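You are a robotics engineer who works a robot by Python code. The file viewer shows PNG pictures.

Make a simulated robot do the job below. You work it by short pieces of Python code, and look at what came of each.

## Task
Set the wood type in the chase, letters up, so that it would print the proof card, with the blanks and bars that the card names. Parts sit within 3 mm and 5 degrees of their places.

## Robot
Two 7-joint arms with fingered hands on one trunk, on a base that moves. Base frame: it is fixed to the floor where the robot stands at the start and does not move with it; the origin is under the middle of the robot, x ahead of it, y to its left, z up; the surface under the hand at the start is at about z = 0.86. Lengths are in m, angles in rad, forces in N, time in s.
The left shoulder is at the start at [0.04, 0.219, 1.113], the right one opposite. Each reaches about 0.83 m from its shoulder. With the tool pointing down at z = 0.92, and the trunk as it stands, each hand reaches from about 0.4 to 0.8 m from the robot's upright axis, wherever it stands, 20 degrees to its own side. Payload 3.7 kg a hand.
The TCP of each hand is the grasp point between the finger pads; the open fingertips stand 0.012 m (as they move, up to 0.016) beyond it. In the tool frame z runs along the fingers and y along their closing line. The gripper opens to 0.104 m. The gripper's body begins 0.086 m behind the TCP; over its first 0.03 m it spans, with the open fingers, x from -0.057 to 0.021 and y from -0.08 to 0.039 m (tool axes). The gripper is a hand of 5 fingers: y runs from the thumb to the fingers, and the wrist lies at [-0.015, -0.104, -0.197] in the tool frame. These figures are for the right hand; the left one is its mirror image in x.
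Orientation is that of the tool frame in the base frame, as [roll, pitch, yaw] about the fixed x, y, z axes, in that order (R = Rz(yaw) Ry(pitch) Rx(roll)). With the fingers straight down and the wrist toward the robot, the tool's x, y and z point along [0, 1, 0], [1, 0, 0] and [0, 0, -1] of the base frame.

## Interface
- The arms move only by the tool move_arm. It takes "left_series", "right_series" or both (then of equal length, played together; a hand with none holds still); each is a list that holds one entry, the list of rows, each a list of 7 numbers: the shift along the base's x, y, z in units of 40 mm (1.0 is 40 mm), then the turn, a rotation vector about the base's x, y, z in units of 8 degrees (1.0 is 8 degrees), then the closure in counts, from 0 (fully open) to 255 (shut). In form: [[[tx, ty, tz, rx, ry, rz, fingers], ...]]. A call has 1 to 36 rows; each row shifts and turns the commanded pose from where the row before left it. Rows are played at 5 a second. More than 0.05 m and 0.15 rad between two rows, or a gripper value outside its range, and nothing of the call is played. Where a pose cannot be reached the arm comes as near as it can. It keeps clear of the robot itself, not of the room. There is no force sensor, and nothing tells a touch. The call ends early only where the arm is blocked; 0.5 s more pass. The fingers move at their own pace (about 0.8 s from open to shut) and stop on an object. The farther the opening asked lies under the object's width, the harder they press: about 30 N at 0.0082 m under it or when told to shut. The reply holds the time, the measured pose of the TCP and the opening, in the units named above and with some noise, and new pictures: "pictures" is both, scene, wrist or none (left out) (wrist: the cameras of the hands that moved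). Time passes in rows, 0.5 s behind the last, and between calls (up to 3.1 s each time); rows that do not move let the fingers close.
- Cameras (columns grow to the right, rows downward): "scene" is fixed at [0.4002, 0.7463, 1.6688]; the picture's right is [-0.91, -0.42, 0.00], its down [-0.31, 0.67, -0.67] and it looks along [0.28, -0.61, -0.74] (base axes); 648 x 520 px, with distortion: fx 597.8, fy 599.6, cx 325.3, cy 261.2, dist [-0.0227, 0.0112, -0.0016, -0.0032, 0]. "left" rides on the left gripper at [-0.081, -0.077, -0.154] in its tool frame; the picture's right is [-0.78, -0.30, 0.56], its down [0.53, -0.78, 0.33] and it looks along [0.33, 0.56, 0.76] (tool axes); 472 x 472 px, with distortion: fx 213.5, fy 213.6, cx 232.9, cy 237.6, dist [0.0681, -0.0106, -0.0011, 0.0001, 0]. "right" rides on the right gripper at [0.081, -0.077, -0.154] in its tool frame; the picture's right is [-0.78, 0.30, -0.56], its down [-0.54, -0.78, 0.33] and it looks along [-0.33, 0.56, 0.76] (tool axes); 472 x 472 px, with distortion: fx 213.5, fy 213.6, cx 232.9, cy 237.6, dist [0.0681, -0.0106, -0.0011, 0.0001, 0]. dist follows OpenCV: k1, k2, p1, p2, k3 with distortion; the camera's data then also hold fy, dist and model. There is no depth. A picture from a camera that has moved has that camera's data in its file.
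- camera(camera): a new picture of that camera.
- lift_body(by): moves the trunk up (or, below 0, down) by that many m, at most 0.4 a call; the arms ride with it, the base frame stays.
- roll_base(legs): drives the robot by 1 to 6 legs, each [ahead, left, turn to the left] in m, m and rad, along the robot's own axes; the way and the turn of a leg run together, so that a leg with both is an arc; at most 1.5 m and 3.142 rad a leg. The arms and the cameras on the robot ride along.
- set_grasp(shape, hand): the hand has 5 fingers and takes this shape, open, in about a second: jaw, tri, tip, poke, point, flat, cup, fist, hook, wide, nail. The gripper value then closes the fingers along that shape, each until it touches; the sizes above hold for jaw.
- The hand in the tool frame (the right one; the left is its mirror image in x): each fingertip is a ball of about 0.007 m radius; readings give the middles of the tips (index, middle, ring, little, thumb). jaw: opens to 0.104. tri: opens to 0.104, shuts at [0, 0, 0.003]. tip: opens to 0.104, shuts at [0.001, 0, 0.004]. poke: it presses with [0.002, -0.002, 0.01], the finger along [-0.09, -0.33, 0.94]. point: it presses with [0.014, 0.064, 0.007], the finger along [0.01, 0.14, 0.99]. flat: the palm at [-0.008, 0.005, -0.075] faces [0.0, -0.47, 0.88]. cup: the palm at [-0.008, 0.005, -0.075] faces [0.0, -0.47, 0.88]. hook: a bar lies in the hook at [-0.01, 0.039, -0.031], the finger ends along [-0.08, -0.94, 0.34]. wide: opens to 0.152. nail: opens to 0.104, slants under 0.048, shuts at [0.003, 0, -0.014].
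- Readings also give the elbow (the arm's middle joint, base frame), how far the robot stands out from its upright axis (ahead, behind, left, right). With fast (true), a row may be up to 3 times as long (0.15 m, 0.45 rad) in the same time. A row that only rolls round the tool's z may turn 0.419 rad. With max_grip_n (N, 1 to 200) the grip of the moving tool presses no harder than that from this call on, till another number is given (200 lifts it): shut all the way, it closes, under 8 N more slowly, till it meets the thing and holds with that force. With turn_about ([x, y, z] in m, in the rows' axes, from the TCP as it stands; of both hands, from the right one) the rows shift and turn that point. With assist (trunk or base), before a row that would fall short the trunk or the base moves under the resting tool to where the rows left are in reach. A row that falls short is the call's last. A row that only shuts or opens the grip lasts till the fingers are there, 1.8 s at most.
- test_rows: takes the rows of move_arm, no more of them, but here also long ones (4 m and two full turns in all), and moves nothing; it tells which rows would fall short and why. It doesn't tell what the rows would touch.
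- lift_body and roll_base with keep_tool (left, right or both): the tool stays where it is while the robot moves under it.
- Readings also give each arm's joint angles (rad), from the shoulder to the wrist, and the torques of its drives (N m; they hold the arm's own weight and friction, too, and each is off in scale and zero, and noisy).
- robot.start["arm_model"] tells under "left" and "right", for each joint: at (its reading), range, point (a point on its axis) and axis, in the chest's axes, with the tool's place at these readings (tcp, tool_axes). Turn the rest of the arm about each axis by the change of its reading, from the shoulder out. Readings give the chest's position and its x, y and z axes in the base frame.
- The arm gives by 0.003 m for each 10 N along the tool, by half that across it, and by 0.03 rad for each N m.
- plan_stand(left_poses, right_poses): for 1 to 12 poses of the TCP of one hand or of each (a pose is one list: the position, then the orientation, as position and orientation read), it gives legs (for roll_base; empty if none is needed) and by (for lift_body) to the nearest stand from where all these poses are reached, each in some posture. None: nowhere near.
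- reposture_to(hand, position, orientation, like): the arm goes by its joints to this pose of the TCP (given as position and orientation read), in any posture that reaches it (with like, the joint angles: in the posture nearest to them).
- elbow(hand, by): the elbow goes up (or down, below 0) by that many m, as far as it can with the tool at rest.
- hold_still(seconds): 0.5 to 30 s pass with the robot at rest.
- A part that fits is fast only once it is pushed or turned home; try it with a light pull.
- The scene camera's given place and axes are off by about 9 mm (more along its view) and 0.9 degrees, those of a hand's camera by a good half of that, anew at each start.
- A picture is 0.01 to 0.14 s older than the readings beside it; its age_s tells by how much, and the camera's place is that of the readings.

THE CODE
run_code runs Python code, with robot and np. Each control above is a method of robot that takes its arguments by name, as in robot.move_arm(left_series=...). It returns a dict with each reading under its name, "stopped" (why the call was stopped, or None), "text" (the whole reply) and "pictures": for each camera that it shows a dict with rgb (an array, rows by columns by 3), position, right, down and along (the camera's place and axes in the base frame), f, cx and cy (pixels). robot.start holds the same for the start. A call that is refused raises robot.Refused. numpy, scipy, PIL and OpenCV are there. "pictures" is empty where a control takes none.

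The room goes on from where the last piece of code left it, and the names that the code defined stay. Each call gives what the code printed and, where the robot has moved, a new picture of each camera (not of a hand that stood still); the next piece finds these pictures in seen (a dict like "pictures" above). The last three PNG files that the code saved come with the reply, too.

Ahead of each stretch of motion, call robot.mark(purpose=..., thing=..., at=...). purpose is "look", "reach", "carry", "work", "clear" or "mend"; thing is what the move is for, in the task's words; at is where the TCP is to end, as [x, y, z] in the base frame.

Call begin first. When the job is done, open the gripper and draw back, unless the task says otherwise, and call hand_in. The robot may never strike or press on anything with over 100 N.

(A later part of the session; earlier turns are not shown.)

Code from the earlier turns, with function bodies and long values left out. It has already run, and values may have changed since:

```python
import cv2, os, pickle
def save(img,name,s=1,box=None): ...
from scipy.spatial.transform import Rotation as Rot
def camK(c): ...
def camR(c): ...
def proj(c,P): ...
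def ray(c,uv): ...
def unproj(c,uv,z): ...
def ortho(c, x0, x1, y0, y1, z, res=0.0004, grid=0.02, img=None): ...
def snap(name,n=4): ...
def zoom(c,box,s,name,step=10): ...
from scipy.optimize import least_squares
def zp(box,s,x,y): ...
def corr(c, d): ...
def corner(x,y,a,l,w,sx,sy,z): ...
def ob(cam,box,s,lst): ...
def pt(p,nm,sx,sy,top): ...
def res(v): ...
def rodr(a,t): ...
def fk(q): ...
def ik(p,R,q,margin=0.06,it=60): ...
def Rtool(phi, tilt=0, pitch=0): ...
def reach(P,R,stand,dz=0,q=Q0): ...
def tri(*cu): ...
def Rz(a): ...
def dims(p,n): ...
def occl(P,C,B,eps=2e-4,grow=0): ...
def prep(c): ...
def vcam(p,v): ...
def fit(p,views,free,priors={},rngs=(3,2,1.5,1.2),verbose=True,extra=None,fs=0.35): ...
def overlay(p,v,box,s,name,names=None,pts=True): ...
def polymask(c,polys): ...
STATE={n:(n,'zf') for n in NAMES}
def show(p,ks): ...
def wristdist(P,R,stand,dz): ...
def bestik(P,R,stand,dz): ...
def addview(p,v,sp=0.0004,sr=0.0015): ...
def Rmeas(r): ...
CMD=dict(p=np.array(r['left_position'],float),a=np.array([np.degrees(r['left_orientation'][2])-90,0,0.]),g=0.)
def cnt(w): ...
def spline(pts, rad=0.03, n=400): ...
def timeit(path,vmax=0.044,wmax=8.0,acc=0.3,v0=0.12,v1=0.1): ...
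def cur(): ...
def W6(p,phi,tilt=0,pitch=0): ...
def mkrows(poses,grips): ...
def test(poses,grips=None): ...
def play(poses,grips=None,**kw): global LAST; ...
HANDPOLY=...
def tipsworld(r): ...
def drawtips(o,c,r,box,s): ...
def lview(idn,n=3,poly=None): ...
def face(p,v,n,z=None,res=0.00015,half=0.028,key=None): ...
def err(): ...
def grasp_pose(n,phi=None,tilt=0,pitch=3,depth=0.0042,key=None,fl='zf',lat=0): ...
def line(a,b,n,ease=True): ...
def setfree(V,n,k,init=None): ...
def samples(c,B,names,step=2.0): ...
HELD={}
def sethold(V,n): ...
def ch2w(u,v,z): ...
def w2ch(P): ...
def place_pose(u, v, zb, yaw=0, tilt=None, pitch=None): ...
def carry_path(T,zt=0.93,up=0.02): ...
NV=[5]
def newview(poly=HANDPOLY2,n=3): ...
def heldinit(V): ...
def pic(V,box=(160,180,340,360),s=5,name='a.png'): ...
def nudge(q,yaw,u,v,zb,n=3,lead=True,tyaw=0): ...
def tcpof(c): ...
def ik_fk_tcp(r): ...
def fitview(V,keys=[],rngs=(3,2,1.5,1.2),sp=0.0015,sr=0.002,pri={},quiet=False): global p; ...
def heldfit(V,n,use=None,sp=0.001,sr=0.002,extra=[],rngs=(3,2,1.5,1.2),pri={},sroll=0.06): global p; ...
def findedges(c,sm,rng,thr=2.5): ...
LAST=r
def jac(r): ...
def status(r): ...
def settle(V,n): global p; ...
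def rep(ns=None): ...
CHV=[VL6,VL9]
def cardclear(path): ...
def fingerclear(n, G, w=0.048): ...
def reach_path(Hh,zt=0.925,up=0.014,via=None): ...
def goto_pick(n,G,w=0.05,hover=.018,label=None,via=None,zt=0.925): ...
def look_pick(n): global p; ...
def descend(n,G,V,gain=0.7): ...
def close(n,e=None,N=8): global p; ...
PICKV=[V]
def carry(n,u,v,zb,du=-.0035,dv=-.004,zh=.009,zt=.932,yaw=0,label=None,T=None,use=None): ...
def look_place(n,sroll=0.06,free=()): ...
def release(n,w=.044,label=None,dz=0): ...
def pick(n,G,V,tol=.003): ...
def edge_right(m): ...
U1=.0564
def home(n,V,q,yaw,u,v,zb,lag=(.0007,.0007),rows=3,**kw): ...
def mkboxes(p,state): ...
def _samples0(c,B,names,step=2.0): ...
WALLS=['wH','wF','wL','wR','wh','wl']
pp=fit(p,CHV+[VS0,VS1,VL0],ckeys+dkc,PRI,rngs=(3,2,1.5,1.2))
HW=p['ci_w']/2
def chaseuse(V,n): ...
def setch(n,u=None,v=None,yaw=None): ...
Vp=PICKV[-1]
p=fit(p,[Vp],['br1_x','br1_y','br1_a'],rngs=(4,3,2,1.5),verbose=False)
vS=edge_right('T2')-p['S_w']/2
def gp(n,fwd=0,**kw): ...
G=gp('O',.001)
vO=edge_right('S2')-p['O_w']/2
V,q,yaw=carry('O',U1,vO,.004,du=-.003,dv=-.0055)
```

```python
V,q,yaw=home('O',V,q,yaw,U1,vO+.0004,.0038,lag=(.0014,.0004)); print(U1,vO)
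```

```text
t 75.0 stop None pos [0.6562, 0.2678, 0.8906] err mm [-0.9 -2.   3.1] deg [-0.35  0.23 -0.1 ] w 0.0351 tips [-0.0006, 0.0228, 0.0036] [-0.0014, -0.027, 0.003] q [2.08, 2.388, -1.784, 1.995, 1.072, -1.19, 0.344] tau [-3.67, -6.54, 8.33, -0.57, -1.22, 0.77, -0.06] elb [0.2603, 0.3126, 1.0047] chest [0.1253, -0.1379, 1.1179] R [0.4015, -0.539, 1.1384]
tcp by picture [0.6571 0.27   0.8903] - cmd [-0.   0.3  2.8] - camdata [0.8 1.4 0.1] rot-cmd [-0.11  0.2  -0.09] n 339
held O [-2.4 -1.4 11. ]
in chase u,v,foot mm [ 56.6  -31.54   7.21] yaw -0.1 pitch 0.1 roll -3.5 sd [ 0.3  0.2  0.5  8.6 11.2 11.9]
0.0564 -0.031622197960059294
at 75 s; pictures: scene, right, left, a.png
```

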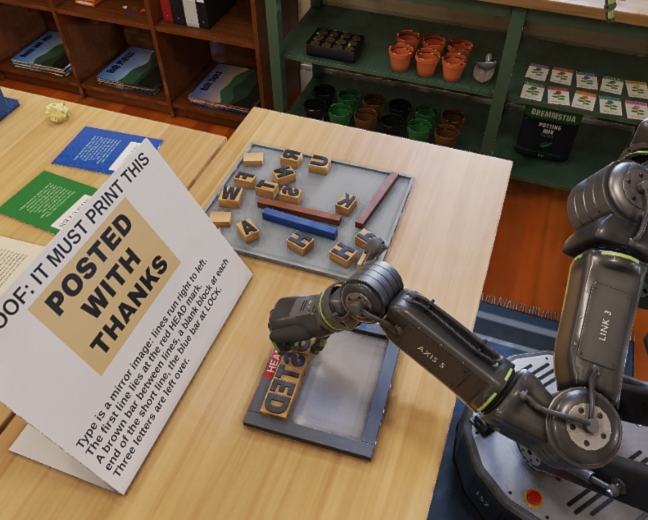

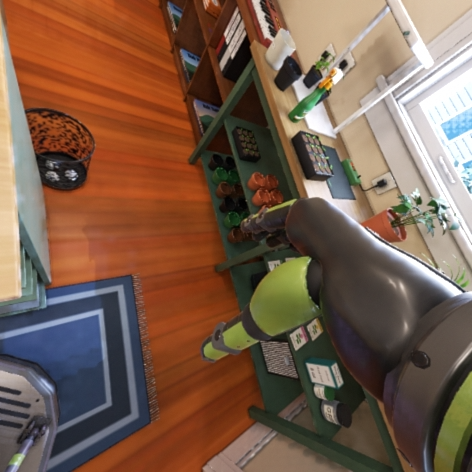

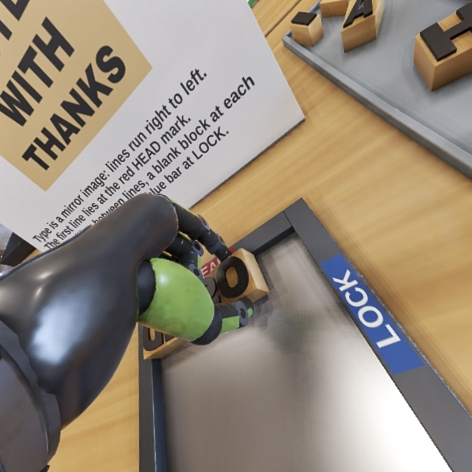

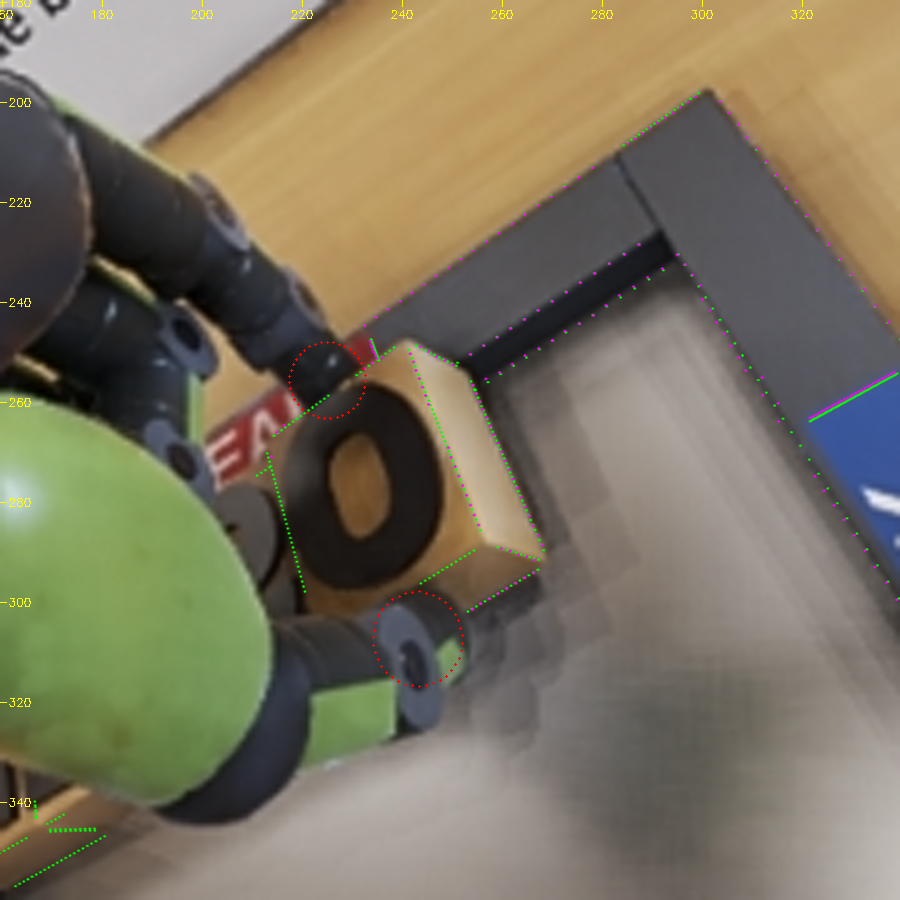

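```python
def release(n,w=.044,label=None,d=(0,0,0)):
    a=cur(); a[:3]+=Rz(p['c_a'])@np.array(d,float)
    if np.any(d): play([a,a],[CMD['g']]*2)
    robot.mark(purpose="clear",thing=label or "wood type letter "+n[0],at=(CMD['p']+[0,0,0.03]).tolist())
    play([a],cnt(w))
    V=newview(HANDPOLY); V['use']=chaseuse(V,n); fitview(V); e0=V['e']; settle(V,n); V['e']={'q':np.concatenate([e0['q'],V['e']['q']])}; V['use']=chaseuse(V,'')
    pic(V); CHV.append(V); return V
V=release('O',d=(-.0006,-.0003,-.003))
for ph in(-197,163):
    G=gp('P',phi=np.degrees(p['P_a'])-360*(ph<0)); path=reach_path(G+[0,0,.018,0,0,0]); print(G.round(3),len(path),cardclear(path),test(np.vstack([path,G]))['text'].split('\n')[0] if len(path)<36 else '')
```

```text
t 75.5 stop None pos [0.655, 0.2692, 0.888] err mm [-1.5 -0.2  3.5] deg [-0.33  0.12  0.02] w 0.0339 tips [-0.0006, 0.0228, 0.0036] [-0.0011, -0.0258, 0.0032] q [2.08, 2.391, -1.792, 1.998, 1.063, -1.182, 0.349] tau [-3.91, -5.6, 8.48, -0.03, -1.0, 0.61, -0.16] elb [0.2573, 0.316, 1.0028] chest [0.1256, -0.1376, 1.1179] R [0.4022, -0.5392, 1.138]
t 77.5 stop None pos [0.6555, 0.2688, 0.8861] err mm [-1.  -0.6  1.6] deg [-0.19 -0.15  0.13] w 0.0438 tips [-0.0002, 0.029, 0.004] [0.0001, -0.0306, 0.0029] q [2.079, 2.396, -1.799, 2.0, 1.056, -1.171, 0.351] tau [-4.09, -6.25, 5.86, 0.58, -0.19, 0.17, 0.0] elb [0.2583, 0.3118, 1.0027] chest [0.1242, -0.1386, 1.1179] R [0.401, -0.5386, 1.1376]
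tcp by picture [0.6564 0.2706 0.8855] - cmd [-0.2  1.2  1. ] - camdata [ 0.8  0.1 -0.5] rot-cmd [-0.01 -0.21  0.11] n 348
O u 56.7 (76.6..36.8) v -31.5 (-14.0..-49.0) yaw -0.4
[ 6.45000e-01  3.00000e-03  8.86000e-01 -1.97288e+02  0.00000e+00
  3.00000e+00] 29 (0.113, 0, 0) every row is in reach
[6.45000e-01 3.00000e-03 8.86000e-01 1.62712e+02 0.00000e+00 3.00000e+00] 23 (0.113, 0, 0) left hand would fall short: row 19, 20, 21, 22 (row 19: joint 2, 7 at its end (1 is at the shoulder); short by 0.008 m and 0.07 rad; another posture of the arm reaches the last pose; with assist the robot looks for a place from which the rows are in reach)
at 77 s; pictures: scene, left, a.png
```

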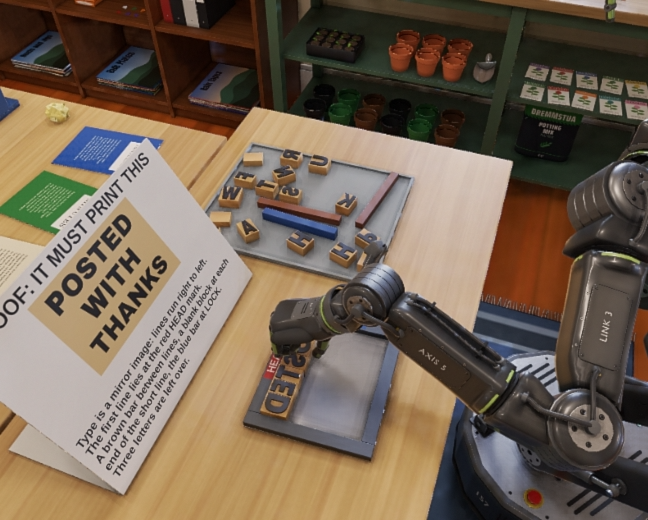

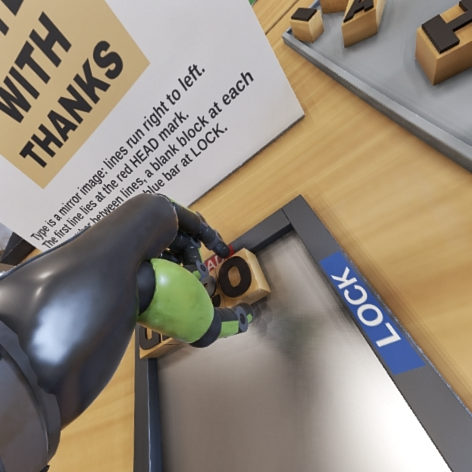

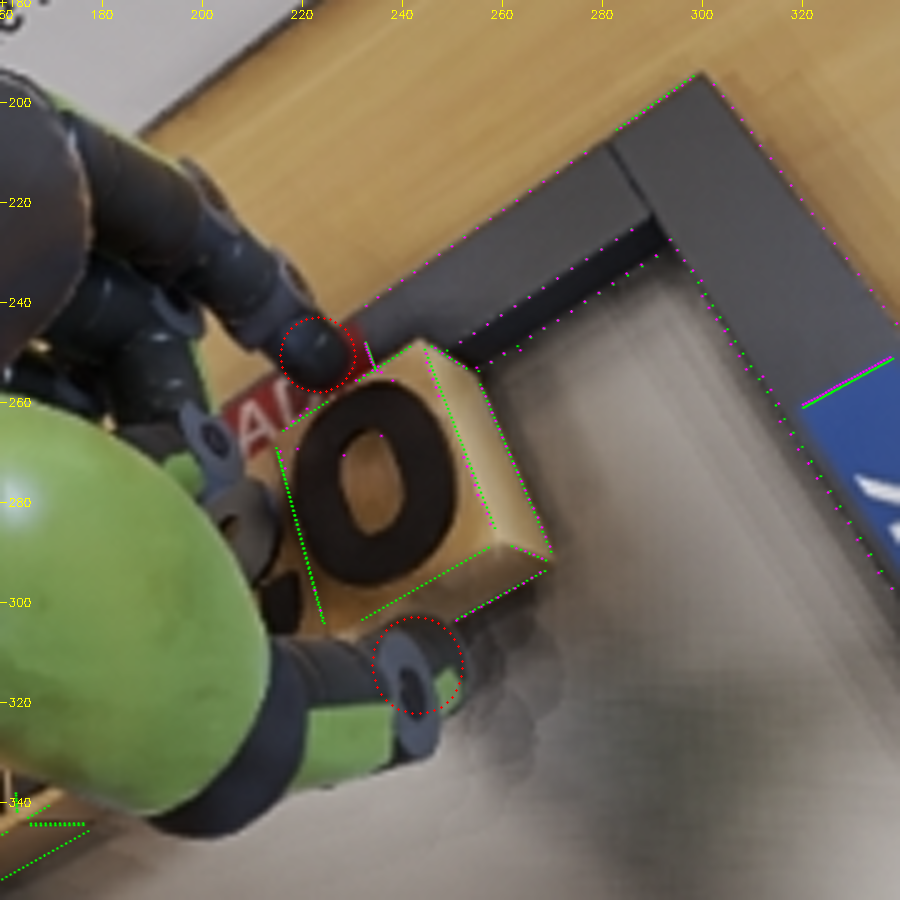

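```python
aP=np.degrees(p['P_a'])-360
G=gp('P',phi=aP); V=goto_pick('P',G,w=.05)
```

```text
29 card (0.113, 0, 0) every row is in reach
t 84.4 stop None pos [0.642, 0.0044, 0.9039] err mm [-2.6  1.5 -0.6] deg [ 0.05  0.36 -0.2 ] w 0.0488 tips [0.0, 0.032, 0.0048] [0.0004, -0.0331, 0.003] q [1.972, 1.148, -2.19, 1.525, 2.152, -1.911, -2.51] tau [9.33, -4.52, 7.14, -2.31, 0.31, -0.53, 0.03] elb [0.5557, 0.1691, 1.158] chest [0.1253, -0.1385, 1.1157] R [0.4033, -0.5391, 1.1321]
tcp by picture [0.6435 0.0066 0.9044] - cmd [-1.1  3.7 -0.1] - camdata [ 0.8 -1.3 -1.9] rot-cmd [ 0.06  0.32 -0.29] n 891
P moved by fit [ 0.2  0.2 -0. ]
at 84 s; pictures: scene, right, left, a.png
```

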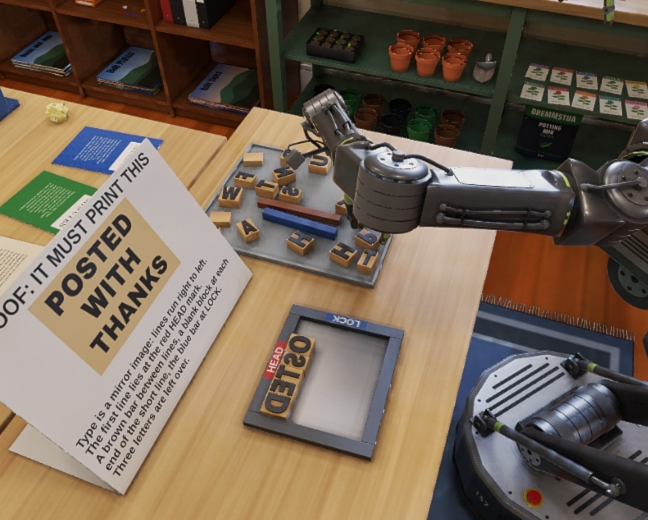

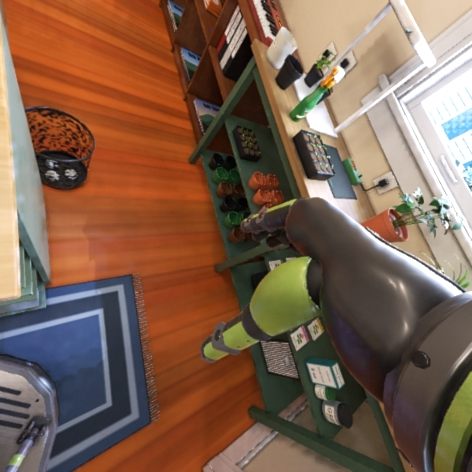

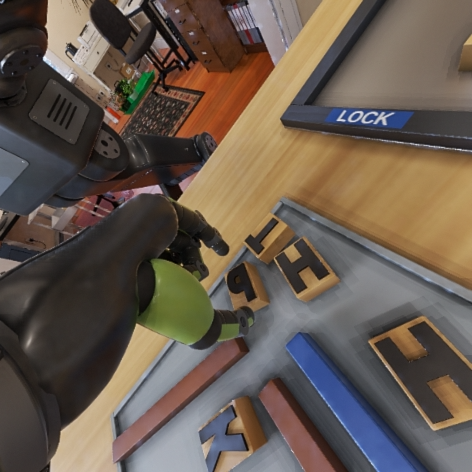

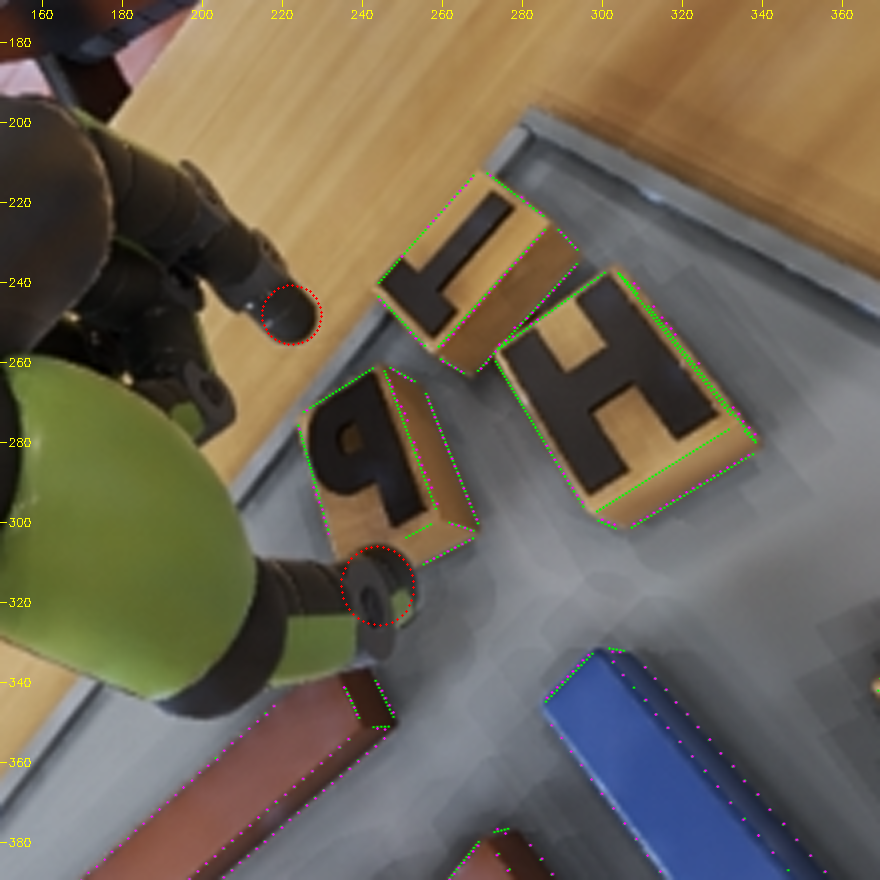

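```python
def place_pose(u,v,zb,yaw=0):
    R=Rz(p['c_a']+np.radians(yaw))@HELD['R'].T
    s=least_squares(lambda a:Rot.from_matrix(Rtool(*a)@R.T).as_rotvec(),[np.degrees(np.arctan2(R[1,1],R[0,1])),0,0]).x
    return np.r_[ch2w(u,v,zb+dims(p,HELD['n'])[2]/2)-R@HELD['t'],s]
V=pick('P',gp('P',phi=np.degrees(p['P_a'])-360),V); pic(V,name='c.png')
vP=edge_right('O')-p['P_w']/2
V,q,yaw=carry('P',U1,vP,.004,du=-.003,dv=-.0055); print(U1,vP)
```

```text
t 85.2 stop None pos [0.6429, 0.0016, 0.8864] err mm [-2.6  1.1 -0.2] deg [ 0.05  0.36 -0.11] w 0.0488 tips [0.0, 0.032, 0.0048] [0.0004, -0.0331, 0.003] q [1.925, 1.136, -2.19, 1.517, 2.142, -1.868, -2.522] tau [8.9, -4.72, 7.16, -2.11, 0.26, -0.48, -0.01] elb [0.5617, 0.165, 1.1493] chest [0.1254, -0.1386, 1.1157] R [0.4034, -0.5392, 1.132]
tcp by picture [0.6436 0.0035 0.8864] - cmd [-1.9  3.  -0.2] - camdata [0.4 0.5 0.6] rot-cmd [ 0.08  0.27 -0.24] n 891
off the grasp pose (tool x,y; up) mm [-0.1  1.2 -0.1]
t 86.7 stop None pos [0.6427, 0.0016, 0.8865] err mm [-2.8  1.1 -0.1] deg [ 0.05  0.36 -0.17] w 0.0342 tips [0.0006, 0.0244, 0.004] [-0.0001, -0.0245, 0.0036] q [1.927, 1.136, -2.19, 1.518, 2.142, -1.868, -2.522] tau [8.95, -4.45, 7.05, -2.01, 0.25, -0.5, -0.02] elb [0.5617, 0.165, 1.1493] chest [0.1253, -0.1386, 1.1157] R [0.4034, -0.5391, 1.1321]
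tcp by picture [0.6434 0.0035 0.8865] - cmd [-2.1  3.  -0.1] - camdata [0.5 0.5 0.6] rot-cmd [ 0.05  0.27 -0.25] n 854
held P [ 0.1  0.  11.4]
yaw to hand 0.6
30 card (0.113, 29, 2) every row is in reach [6.6 0.  3.3]
t 93.9 stop None pos [0.6582, 0.2311, 0.8923] err mm [ 0.8  0.3 -0. ] deg [ 0.06  0.15 -0.35] w 0.0342 tips [0.0006, 0.0244, 0.004] [-0.0001, -0.0245, 0.0036] q [2.101, 2.36, -1.84, 2.101, 0.986, -1.23, 0.483] tau [-2.82, -7.35, 7.95, 0.34, -0.38, 0.61, 0.03] elb [0.2726, 0.3122, 1.0018] chest [0.1235, -0.1378, 1.1181] R [0.4004, -0.5391, 1.1332]
tcp by picture [0.6571 0.2323 0.8928] - cmd [-0.3  1.4  0.5] - camdata [ 0.4  0.3 -0.7] rot-cmd [ 0.02  0.23 -0.19] n 196
held P [-0.1 -0.1 11.4]
in chase u,v,foot mm [ 53.15 -66.59   9.46] yaw -0.6 pitch 0.2 roll -0.6 sd [ 0.3  0.3  0.5 11.4 11.7 39.8]
0.0564 -0.06237627564576097
at 94 s; pictures: scene, left, c.png, a.png
```

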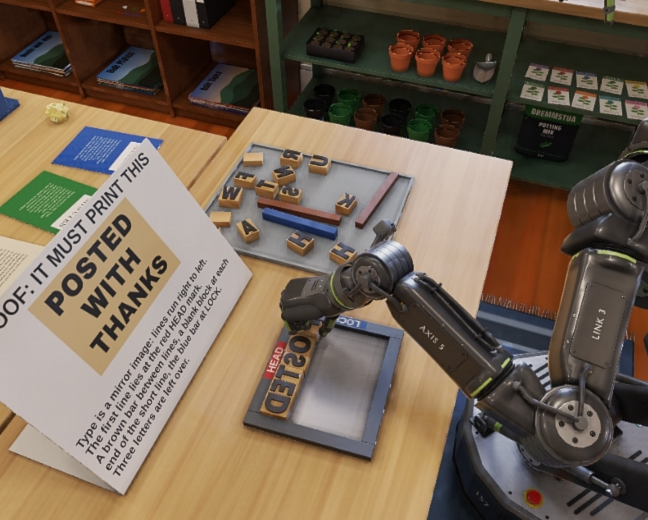

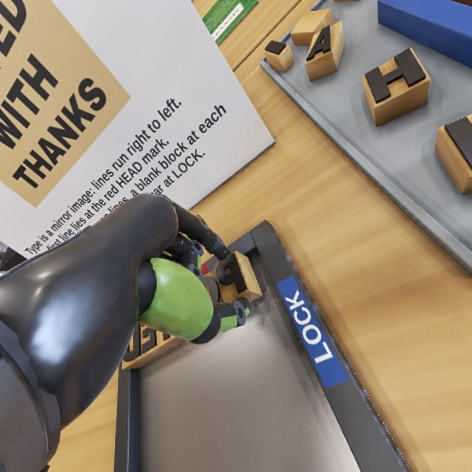

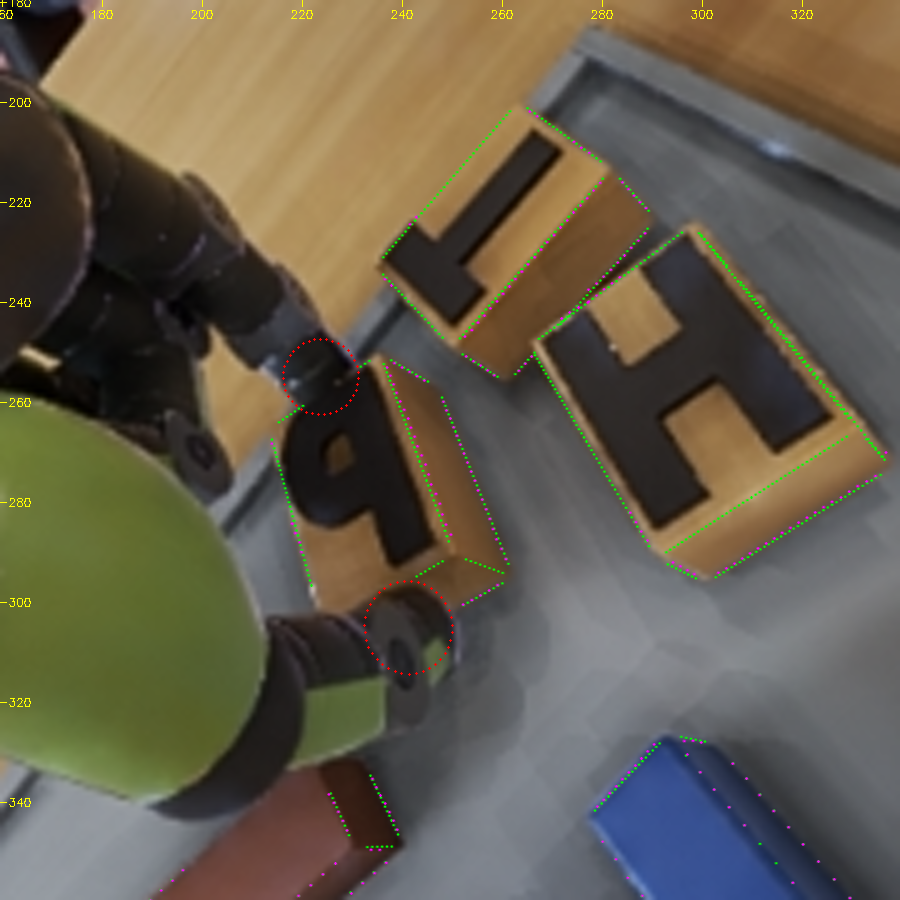

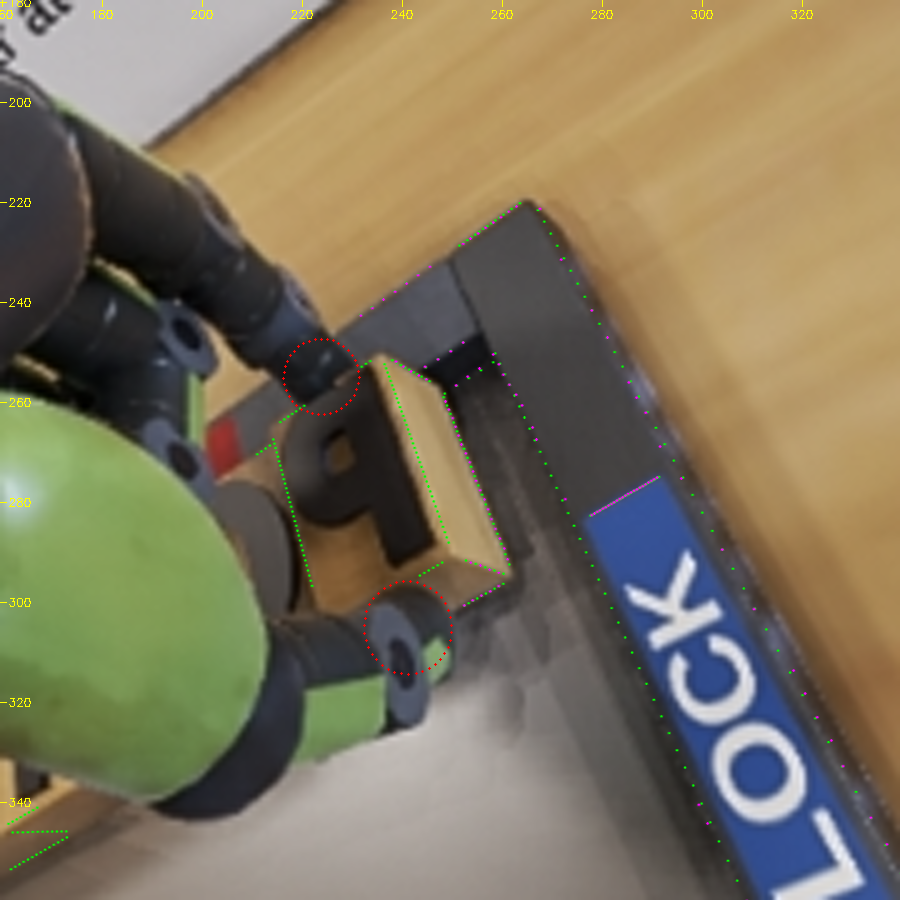

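```python
V,q,yaw=home('P',V,q,yaw,U1,vP,.0042,lag=(.0006,.0002)); print(U1,vP)
```

```text
t 94.5 stop None pos [0.6612, 0.2362, 0.8878] err mm [ 0.8 -0.9  1.1] deg [ 0.06  0.15 -0.35] w 0.0336 tips [-0.0002, 0.0241, 0.0046] [-0.0001, -0.0263, 0.0025] q [2.101, 2.361, -1.854, 2.079, 0.984, -1.208, 0.468] tau [-3.57, -6.25, 7.93, -0.49, -0.81, 0.81, -0.11] elb [0.2699, 0.3164, 1.0] chest [0.1232, -0.1381, 1.1181] R [0.4, -0.5393, 1.1331]
tcp by picture [0.6606 0.2371 0.8865] - cmd [ 0.2 -0.1 -0.2] - camdata [-0.2  1.1  0.1] rot-cmd [ 0.12  0.37 -0.28] n 232
held P [-0.5 -0.5 11.4]
in chase u,v,foot mm [ 56.7  -62.7    3.11] yaw -0.3 pitch 0.3 roll 0.6 sd [ 0.3  0.3  0.5 11.4 11.7 24.5]
0.0564 -0.06237627564576097
at 95 s; pictures: scene, left, a.png
```

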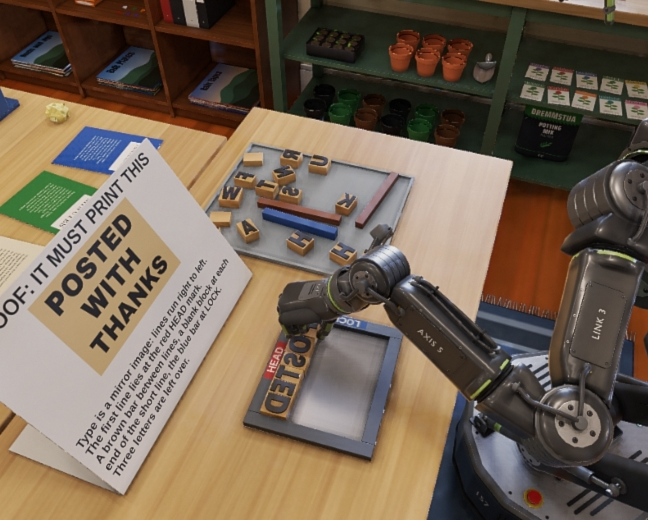

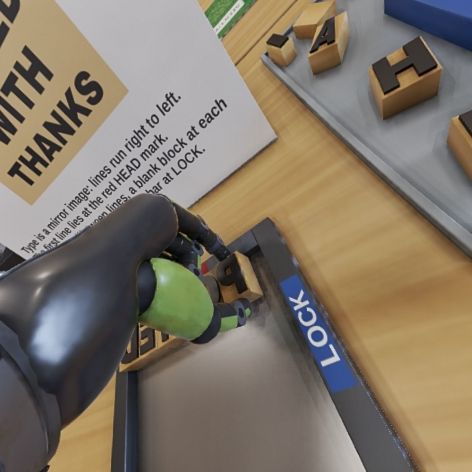

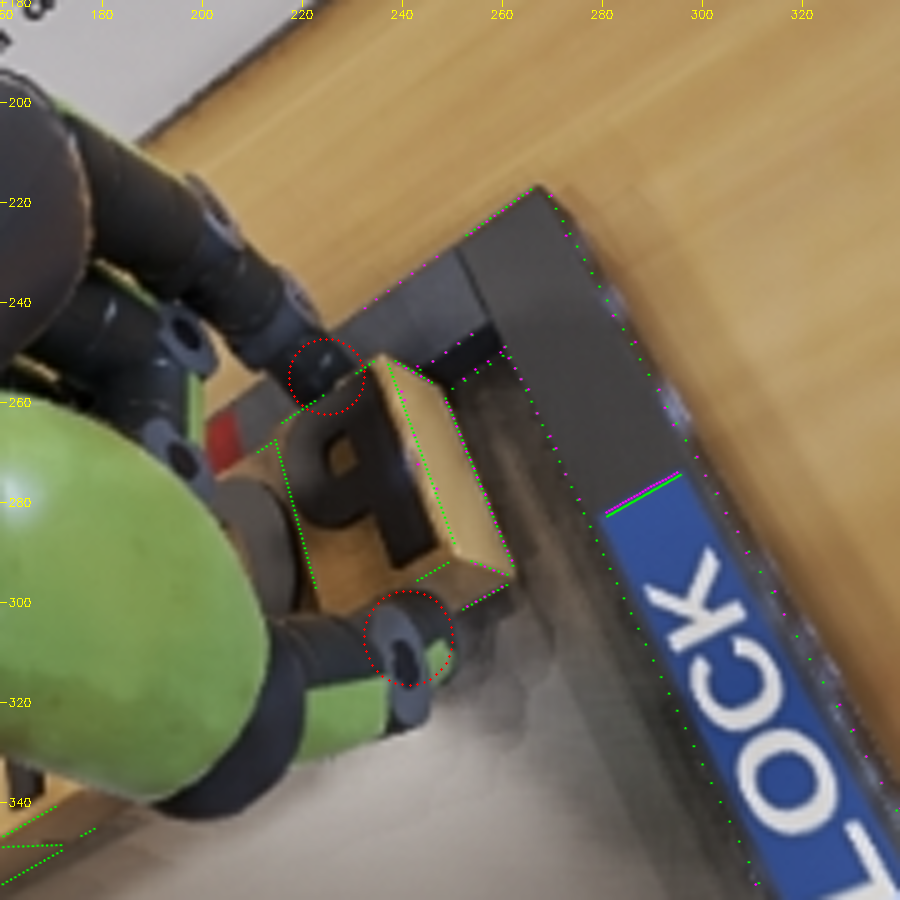

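```python
V=release('P'); pic(V,name='b.png'); rep()
G=gp('br2',phi=np.degrees(p['br2_a'])-90,pitch=1.5); print(G.round(4),fingerclear('br2',G,.028))
V=goto_pick('br2',G,w=.028,hover=.022,label='brown bar')
```

```text
t 96.0 stop None pos [0.66, 0.2372, 0.8867] err mm [-0.4  0.1  0. ] deg [-0.01  0.26 -0.23] w 0.0436 tips [0.0005, 0.0289, 0.0045] [-0.0004, -0.0311, 0.0028] q [2.101, 2.361, -1.854, 2.075, 0.984, -1.204, 0.466] tau [-2.95, -6.29, 7.39, 0.59, -0.34, 0.61, -0.02] elb [0.2699, 0.3164, 1.0] chest [0.1234, -0.1379, 1.1181] R [0.4002, -0.5391, 1.1331]
tcp by picture [0.6611 0.2385 0.8857] - cmd [ 0.7  1.4 -1. ] - camdata [ 1.5  0.7 -0.2] rot-cmd [ 0.24  0.21 -0.25] n 239
P u 56.6 (76.5..36.7) v -62.6 (-49.3..-76.0) yaw -0.1
D u 56.5 (76.5..36.6) v 77.5 (93.9..61.1) yaw -0.6
E u 56.6 (76.5..36.6) v 49.1 (61.1..37.1) yaw -0.7
T2 u 56.8 (76.7..36.8) v 24.3 (37.2..11.4) yaw -1.4
S2 u 55.4 (75.4..35.5) v -1.7 (10.8..-14.1) yaw -0.1
O u 56.7 (76.6..36.8) v -31.5 (-14.0..-49.0) yaw -0.4
P u 56.6 (76.5..36.7) v -62.6 (-49.3..-76.0) yaw -0.1
[ 0.6691 -0.1157  0.8804 -4.6414  0.      1.5   ] [(0.022, 'K'), (0.053399999999999996, 'K')]
12 card (0.112, 0, 0) every row is in reach
t 99.4 stop None pos [0.6704, -0.1152, 0.9015] err mm [ 1.3  0.5 -0.9] deg [-0.2   0.34 -0.16] w 0.03 tips [-0.0002, 0.0211, 0.0041] [-0.001, -0.0215, 0.0034] q [2.002, 1.248, -2.15, 2.25, 0.883, -1.353, 1.646] tau [7.98, -4.16, 8.13, -1.17, -0.78, -0.05, 0.0] elb [0.5432, 0.1929, 1.1546] chest [0.1252, -0.139, 1.1195] R [0.4024, -0.5404, 1.1328]
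tcp by picture [ 0.6701 -0.1153  0.9001] - cmd [ 1.   0.4 -2.3] - camdata [-1.  -0.9 -0.6] rot-cmd [-0.07  0.2  -0.16] n 327
br2 moved by fit [ 0.  -0.  -0.1]
at 99 s; pictures: scene, left, b.png, a.png
```

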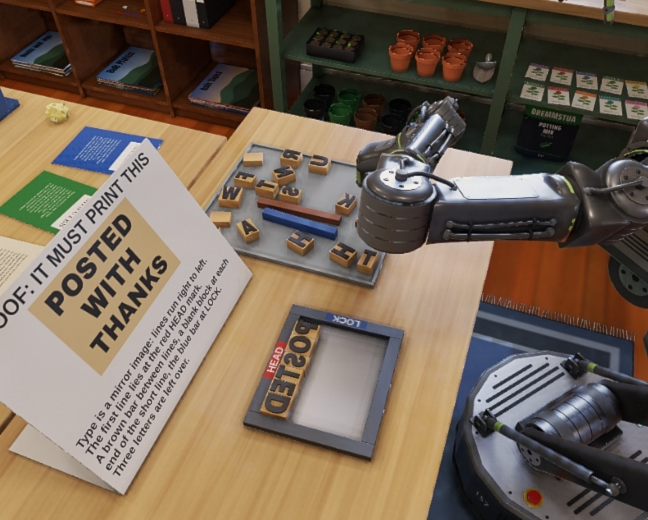

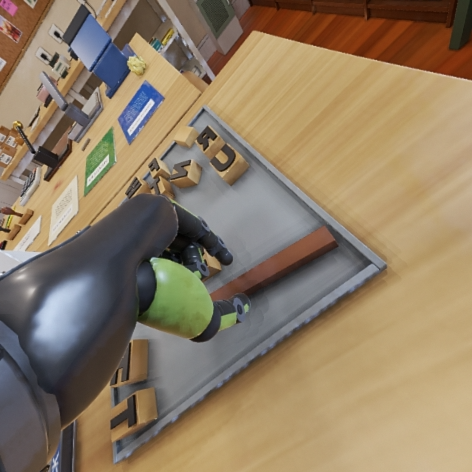

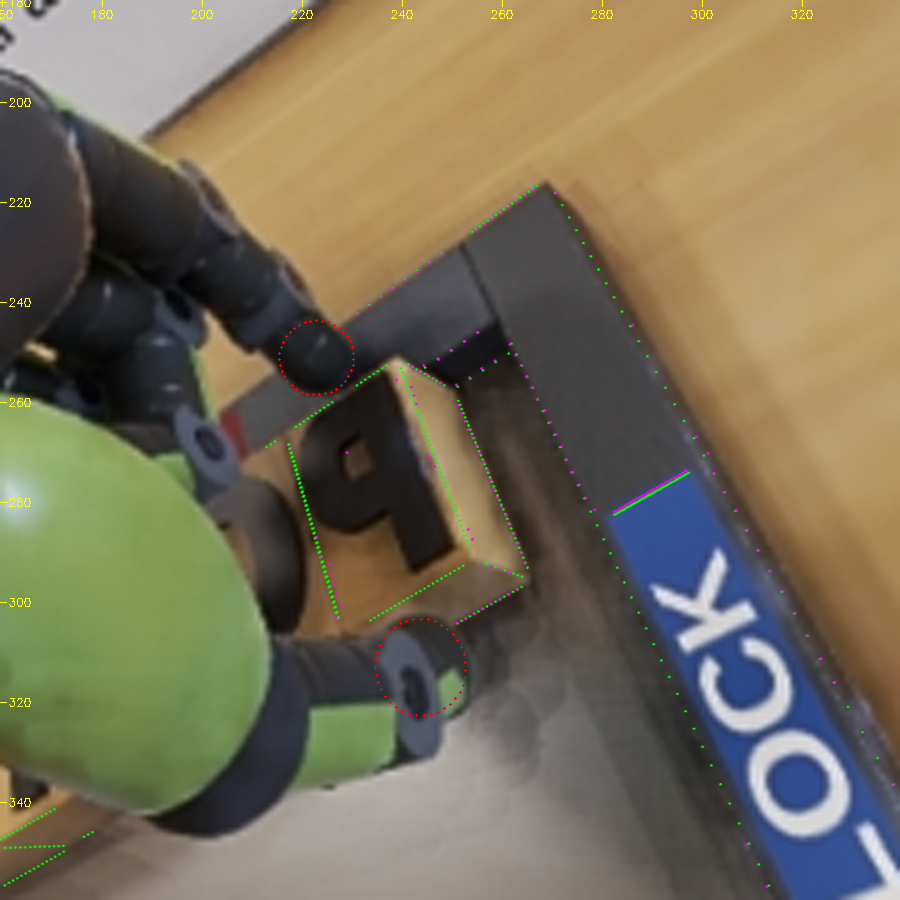

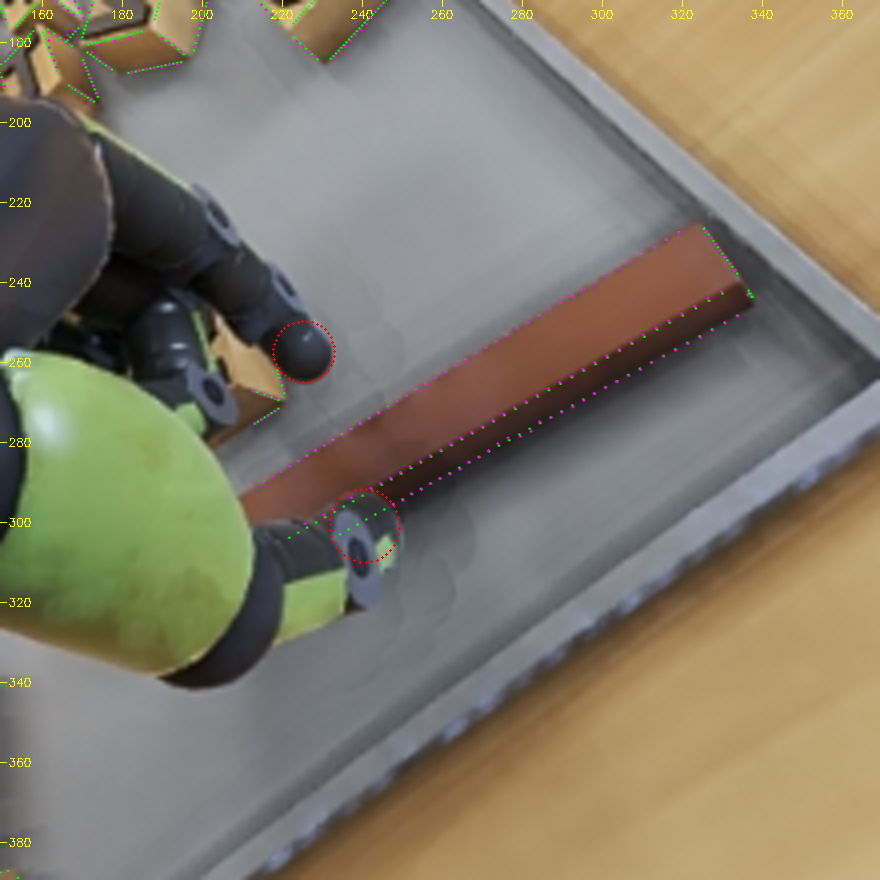

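```python
BODY=[(0,268),(85,226),(130,195),(160,190),(205,212),(222,236),(212,262),(210,285),(215,305),(218,335),(205,351),(180,345),(140,327),(100,395),(62,432),(55,472),(0,472)]
def newview(poly=None,n=3):
    NV[0]+=1; v=lview('l%d'%NV[0],n,BODY); c=corr(v['c'],[p['L%d'%i] for i in range(6)]); t,R=tcpof(v['c'])
    uv=proj(c,t+np.array(LAST['left_fingertips'])[[0,4]]@R.T); m=v['c']['mask']; a=np.linspace(0,6.28,16); cs=np.c_[np.cos(a),np.sin(a)]
    for pts in(np.vstack([uv[0]+8.5*cs,[(205,215),(195,245)]]),np.vstack([uv[1]+[1,0]+11*cs,uv[1]+[3,17],uv[1]+[-24,29],uv[1]+[-30,-6]])):
        cv2.fillConvexPoly(m,cv2.convexHull(np.round(pts).astype(np.int32)),1)
    return v
V=pick('br2',gp('br2',phi=np.degrees(p['br2_a'])-90,pitch=1.5),V); pic(V,(160,150,380,370),4,name='c.png')
vBar=HW-.0005-p['br_l']/2
V,q,yaw=carry('br2',.0065,vBar,0,du=0,dv=-.007,zh=.005,yaw=90,label='brown bar'); pic(V,(100,150,400,420),3); print(vBar)
```

```text
t 100.3 stop None pos [0.6691, -0.1149, 0.8809] err mm [ 0.7  1.1 -1.2] deg [-0.15  0.22 -0.08] w 0.03 tips [-0.0002, 0.0211, 0.0041] [-0.001, -0.0215, 0.0034] q [1.943, 1.239, -2.166, 2.246, 0.819, -1.325, 1.689] tau [7.51, -4.41, 7.21, -1.27, -0.94, 0.04, 0.03] elb [0.5431, 0.193, 1.1474] chest [0.1252, -0.1389, 1.1195] R [0.4024, -0.5403, 1.1328]
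tcp by picture [ 0.6683 -0.1149  0.8798] - cmd [-0.1  1.1 -2.3] - camdata [-0.1 -0.6  0.2] rot-cmd [-0.1   0.17 -0.09] n 437
off the grasp pose (tool x,y; up) mm [ 0.8 -0.9 -0.7]
t 102.0 stop None pos [0.669, -0.115, 0.881] err mm [ 0.6  1.  -1.1] deg [-0.21  0.22 -0.08] w 0.0135 tips [-0.002, 0.0122, 0.0042] [-0.0003, -0.0141, 0.003] q [1.944, 1.239, -2.166, 2.246, 0.82, -1.325, 1.689] tau [7.34, -4.14, 7.66, -1.41, -0.9, 0.05, 0.0] elb [0.5431, 0.193, 1.1474] chest [0.1252, -0.139, 1.1195] R [0.4024, -0.5404, 1.1328]
tcp by picture [ 0.6684 -0.1151  0.8801] - cmd [-0.   0.9 -2. ] - camdata [ 0.2 -0.7  0.4] rot-cmd [-0.11  0.23 -0.04] n 322
held br2 [-0.9  0.2  8. ]
yaw to hand -1.1
14 card (0.154, 13, 2) every row is in reach [ 8.6 -0.1  1.3]
t 105.9 stop None pos [0.6013, 0.2957, 0.8824] err mm [-0.8  1.2  0.5] deg [-0.23  0.12 -0.12] w 0.0128 tips [-0.0011, 0.0137, 0.0034] [-0.0004, -0.014, 0.0029] q [2.108, 2.562, -1.716, 2.056, 1.098, -1.262, 0.225] tau [-4.88, -7.05, 7.51, 1.18, -0.34, 0.7, 0.07] elb [0.2118, 0.2996, 0.9802] chest [0.1238, -0.1379, 1.1194] R [0.4007, -0.5382, 1.1336]
tcp by picture [0.6019 0.2967 0.8819] - cmd [-0.2  2.2 -0. ] - camdata [ 0.4  1.  -0.3] rot-cmd [-0.23  0.17 -0.16] n 536
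held br2 [-0.8  0.7  8. ]
in chase u,v,foot mm [7.17 3.68 4.97] yaw 0.3 pitch 0.7 roll 1.7 sd [ 0.3  0.1  0.5  9.6 18.4 11.3]
0.008479669053175917
at 106 s; pictures: scene, left, c.png, a.png
```

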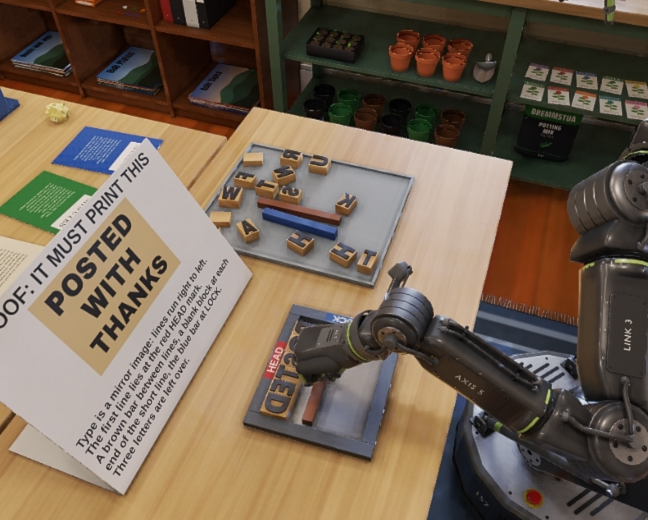

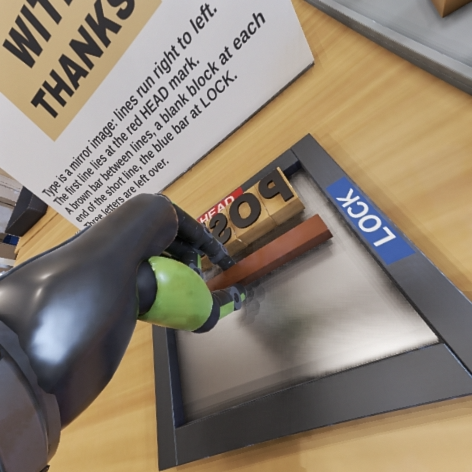

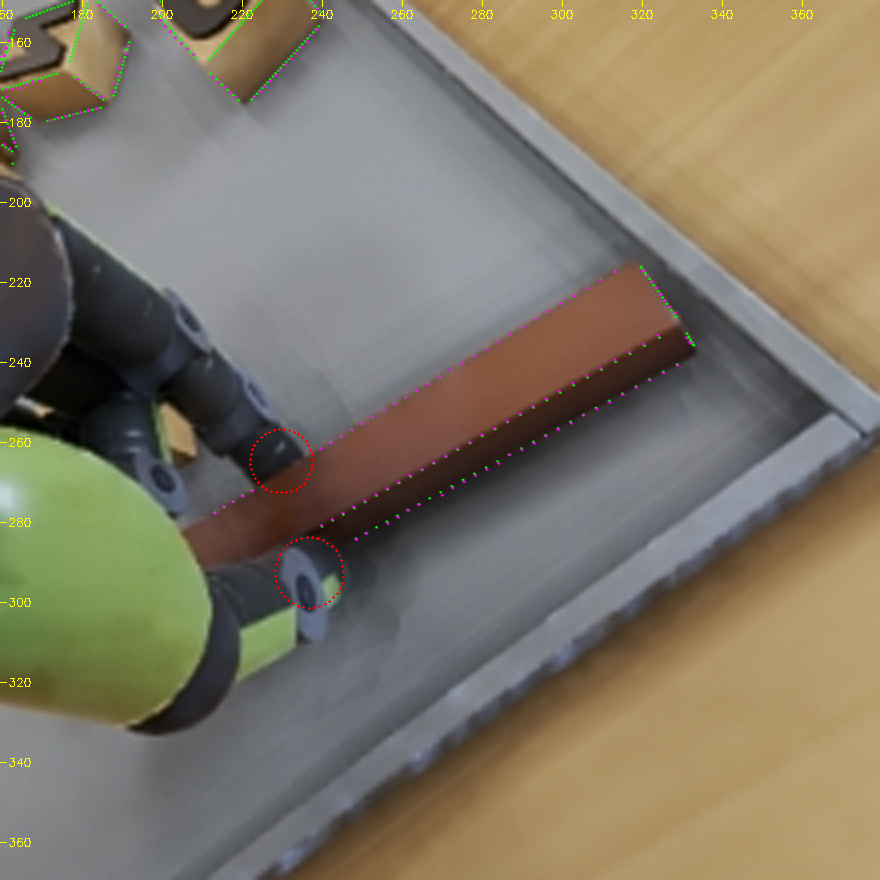

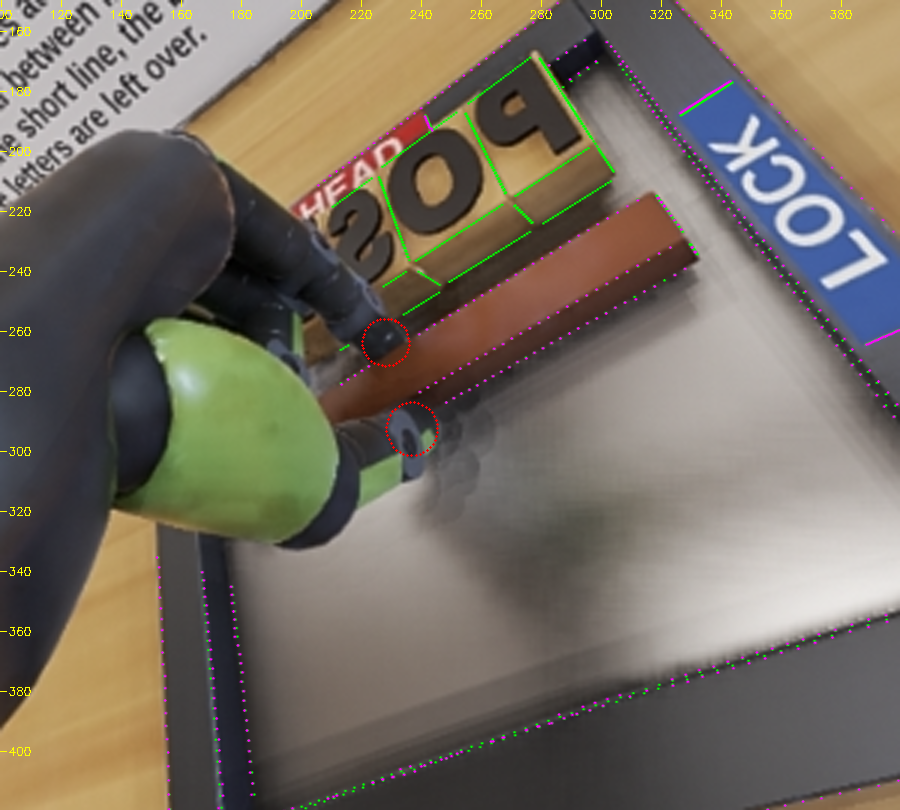

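```python
V,q,yaw=home('br2',V,q,yaw-.4,.0072,vBar,.0006,lag=(0,.0002)); pic(V,(100,150,400,420),3)
```

```text
t 107.0 stop None pos [0.6028, 0.301, 0.8811] err mm [ 1.5 -0.6  3.9] deg [-0.23  0.12 -0.23] w 0.0128 tips [-0.0014, 0.012, 0.0043] [-0.0009, -0.0126, 0.0032] q [2.105, 2.56, -1.71, 2.032, 1.11, -1.253, 0.202] tau [-6.09, -6.68, 7.98, 0.86, -0.89, 0.65, -0.04] elb [0.2139, 0.2955, 0.9832] chest [0.1232, -0.1398, 1.1173] R [0.4013, -0.539, 1.1377]
tcp by picture [0.603  0.3023 0.8817] - cmd [1.7 0.7 4.6] - camdata [1.  1.4 1.1] rot-cmd [-0.22  0.17 -0.25] n 524
held br2 [-1.5  0.6  8.1]
in chase u,v,foot mm [8.91 8.42 4.73] yaw 1.1 pitch 2.5 roll 2.2 sd [ 0.3  0.1  0.5  8.1 14.8 11.1]
at 107 s; pictures: scene, right, left, a.png
```

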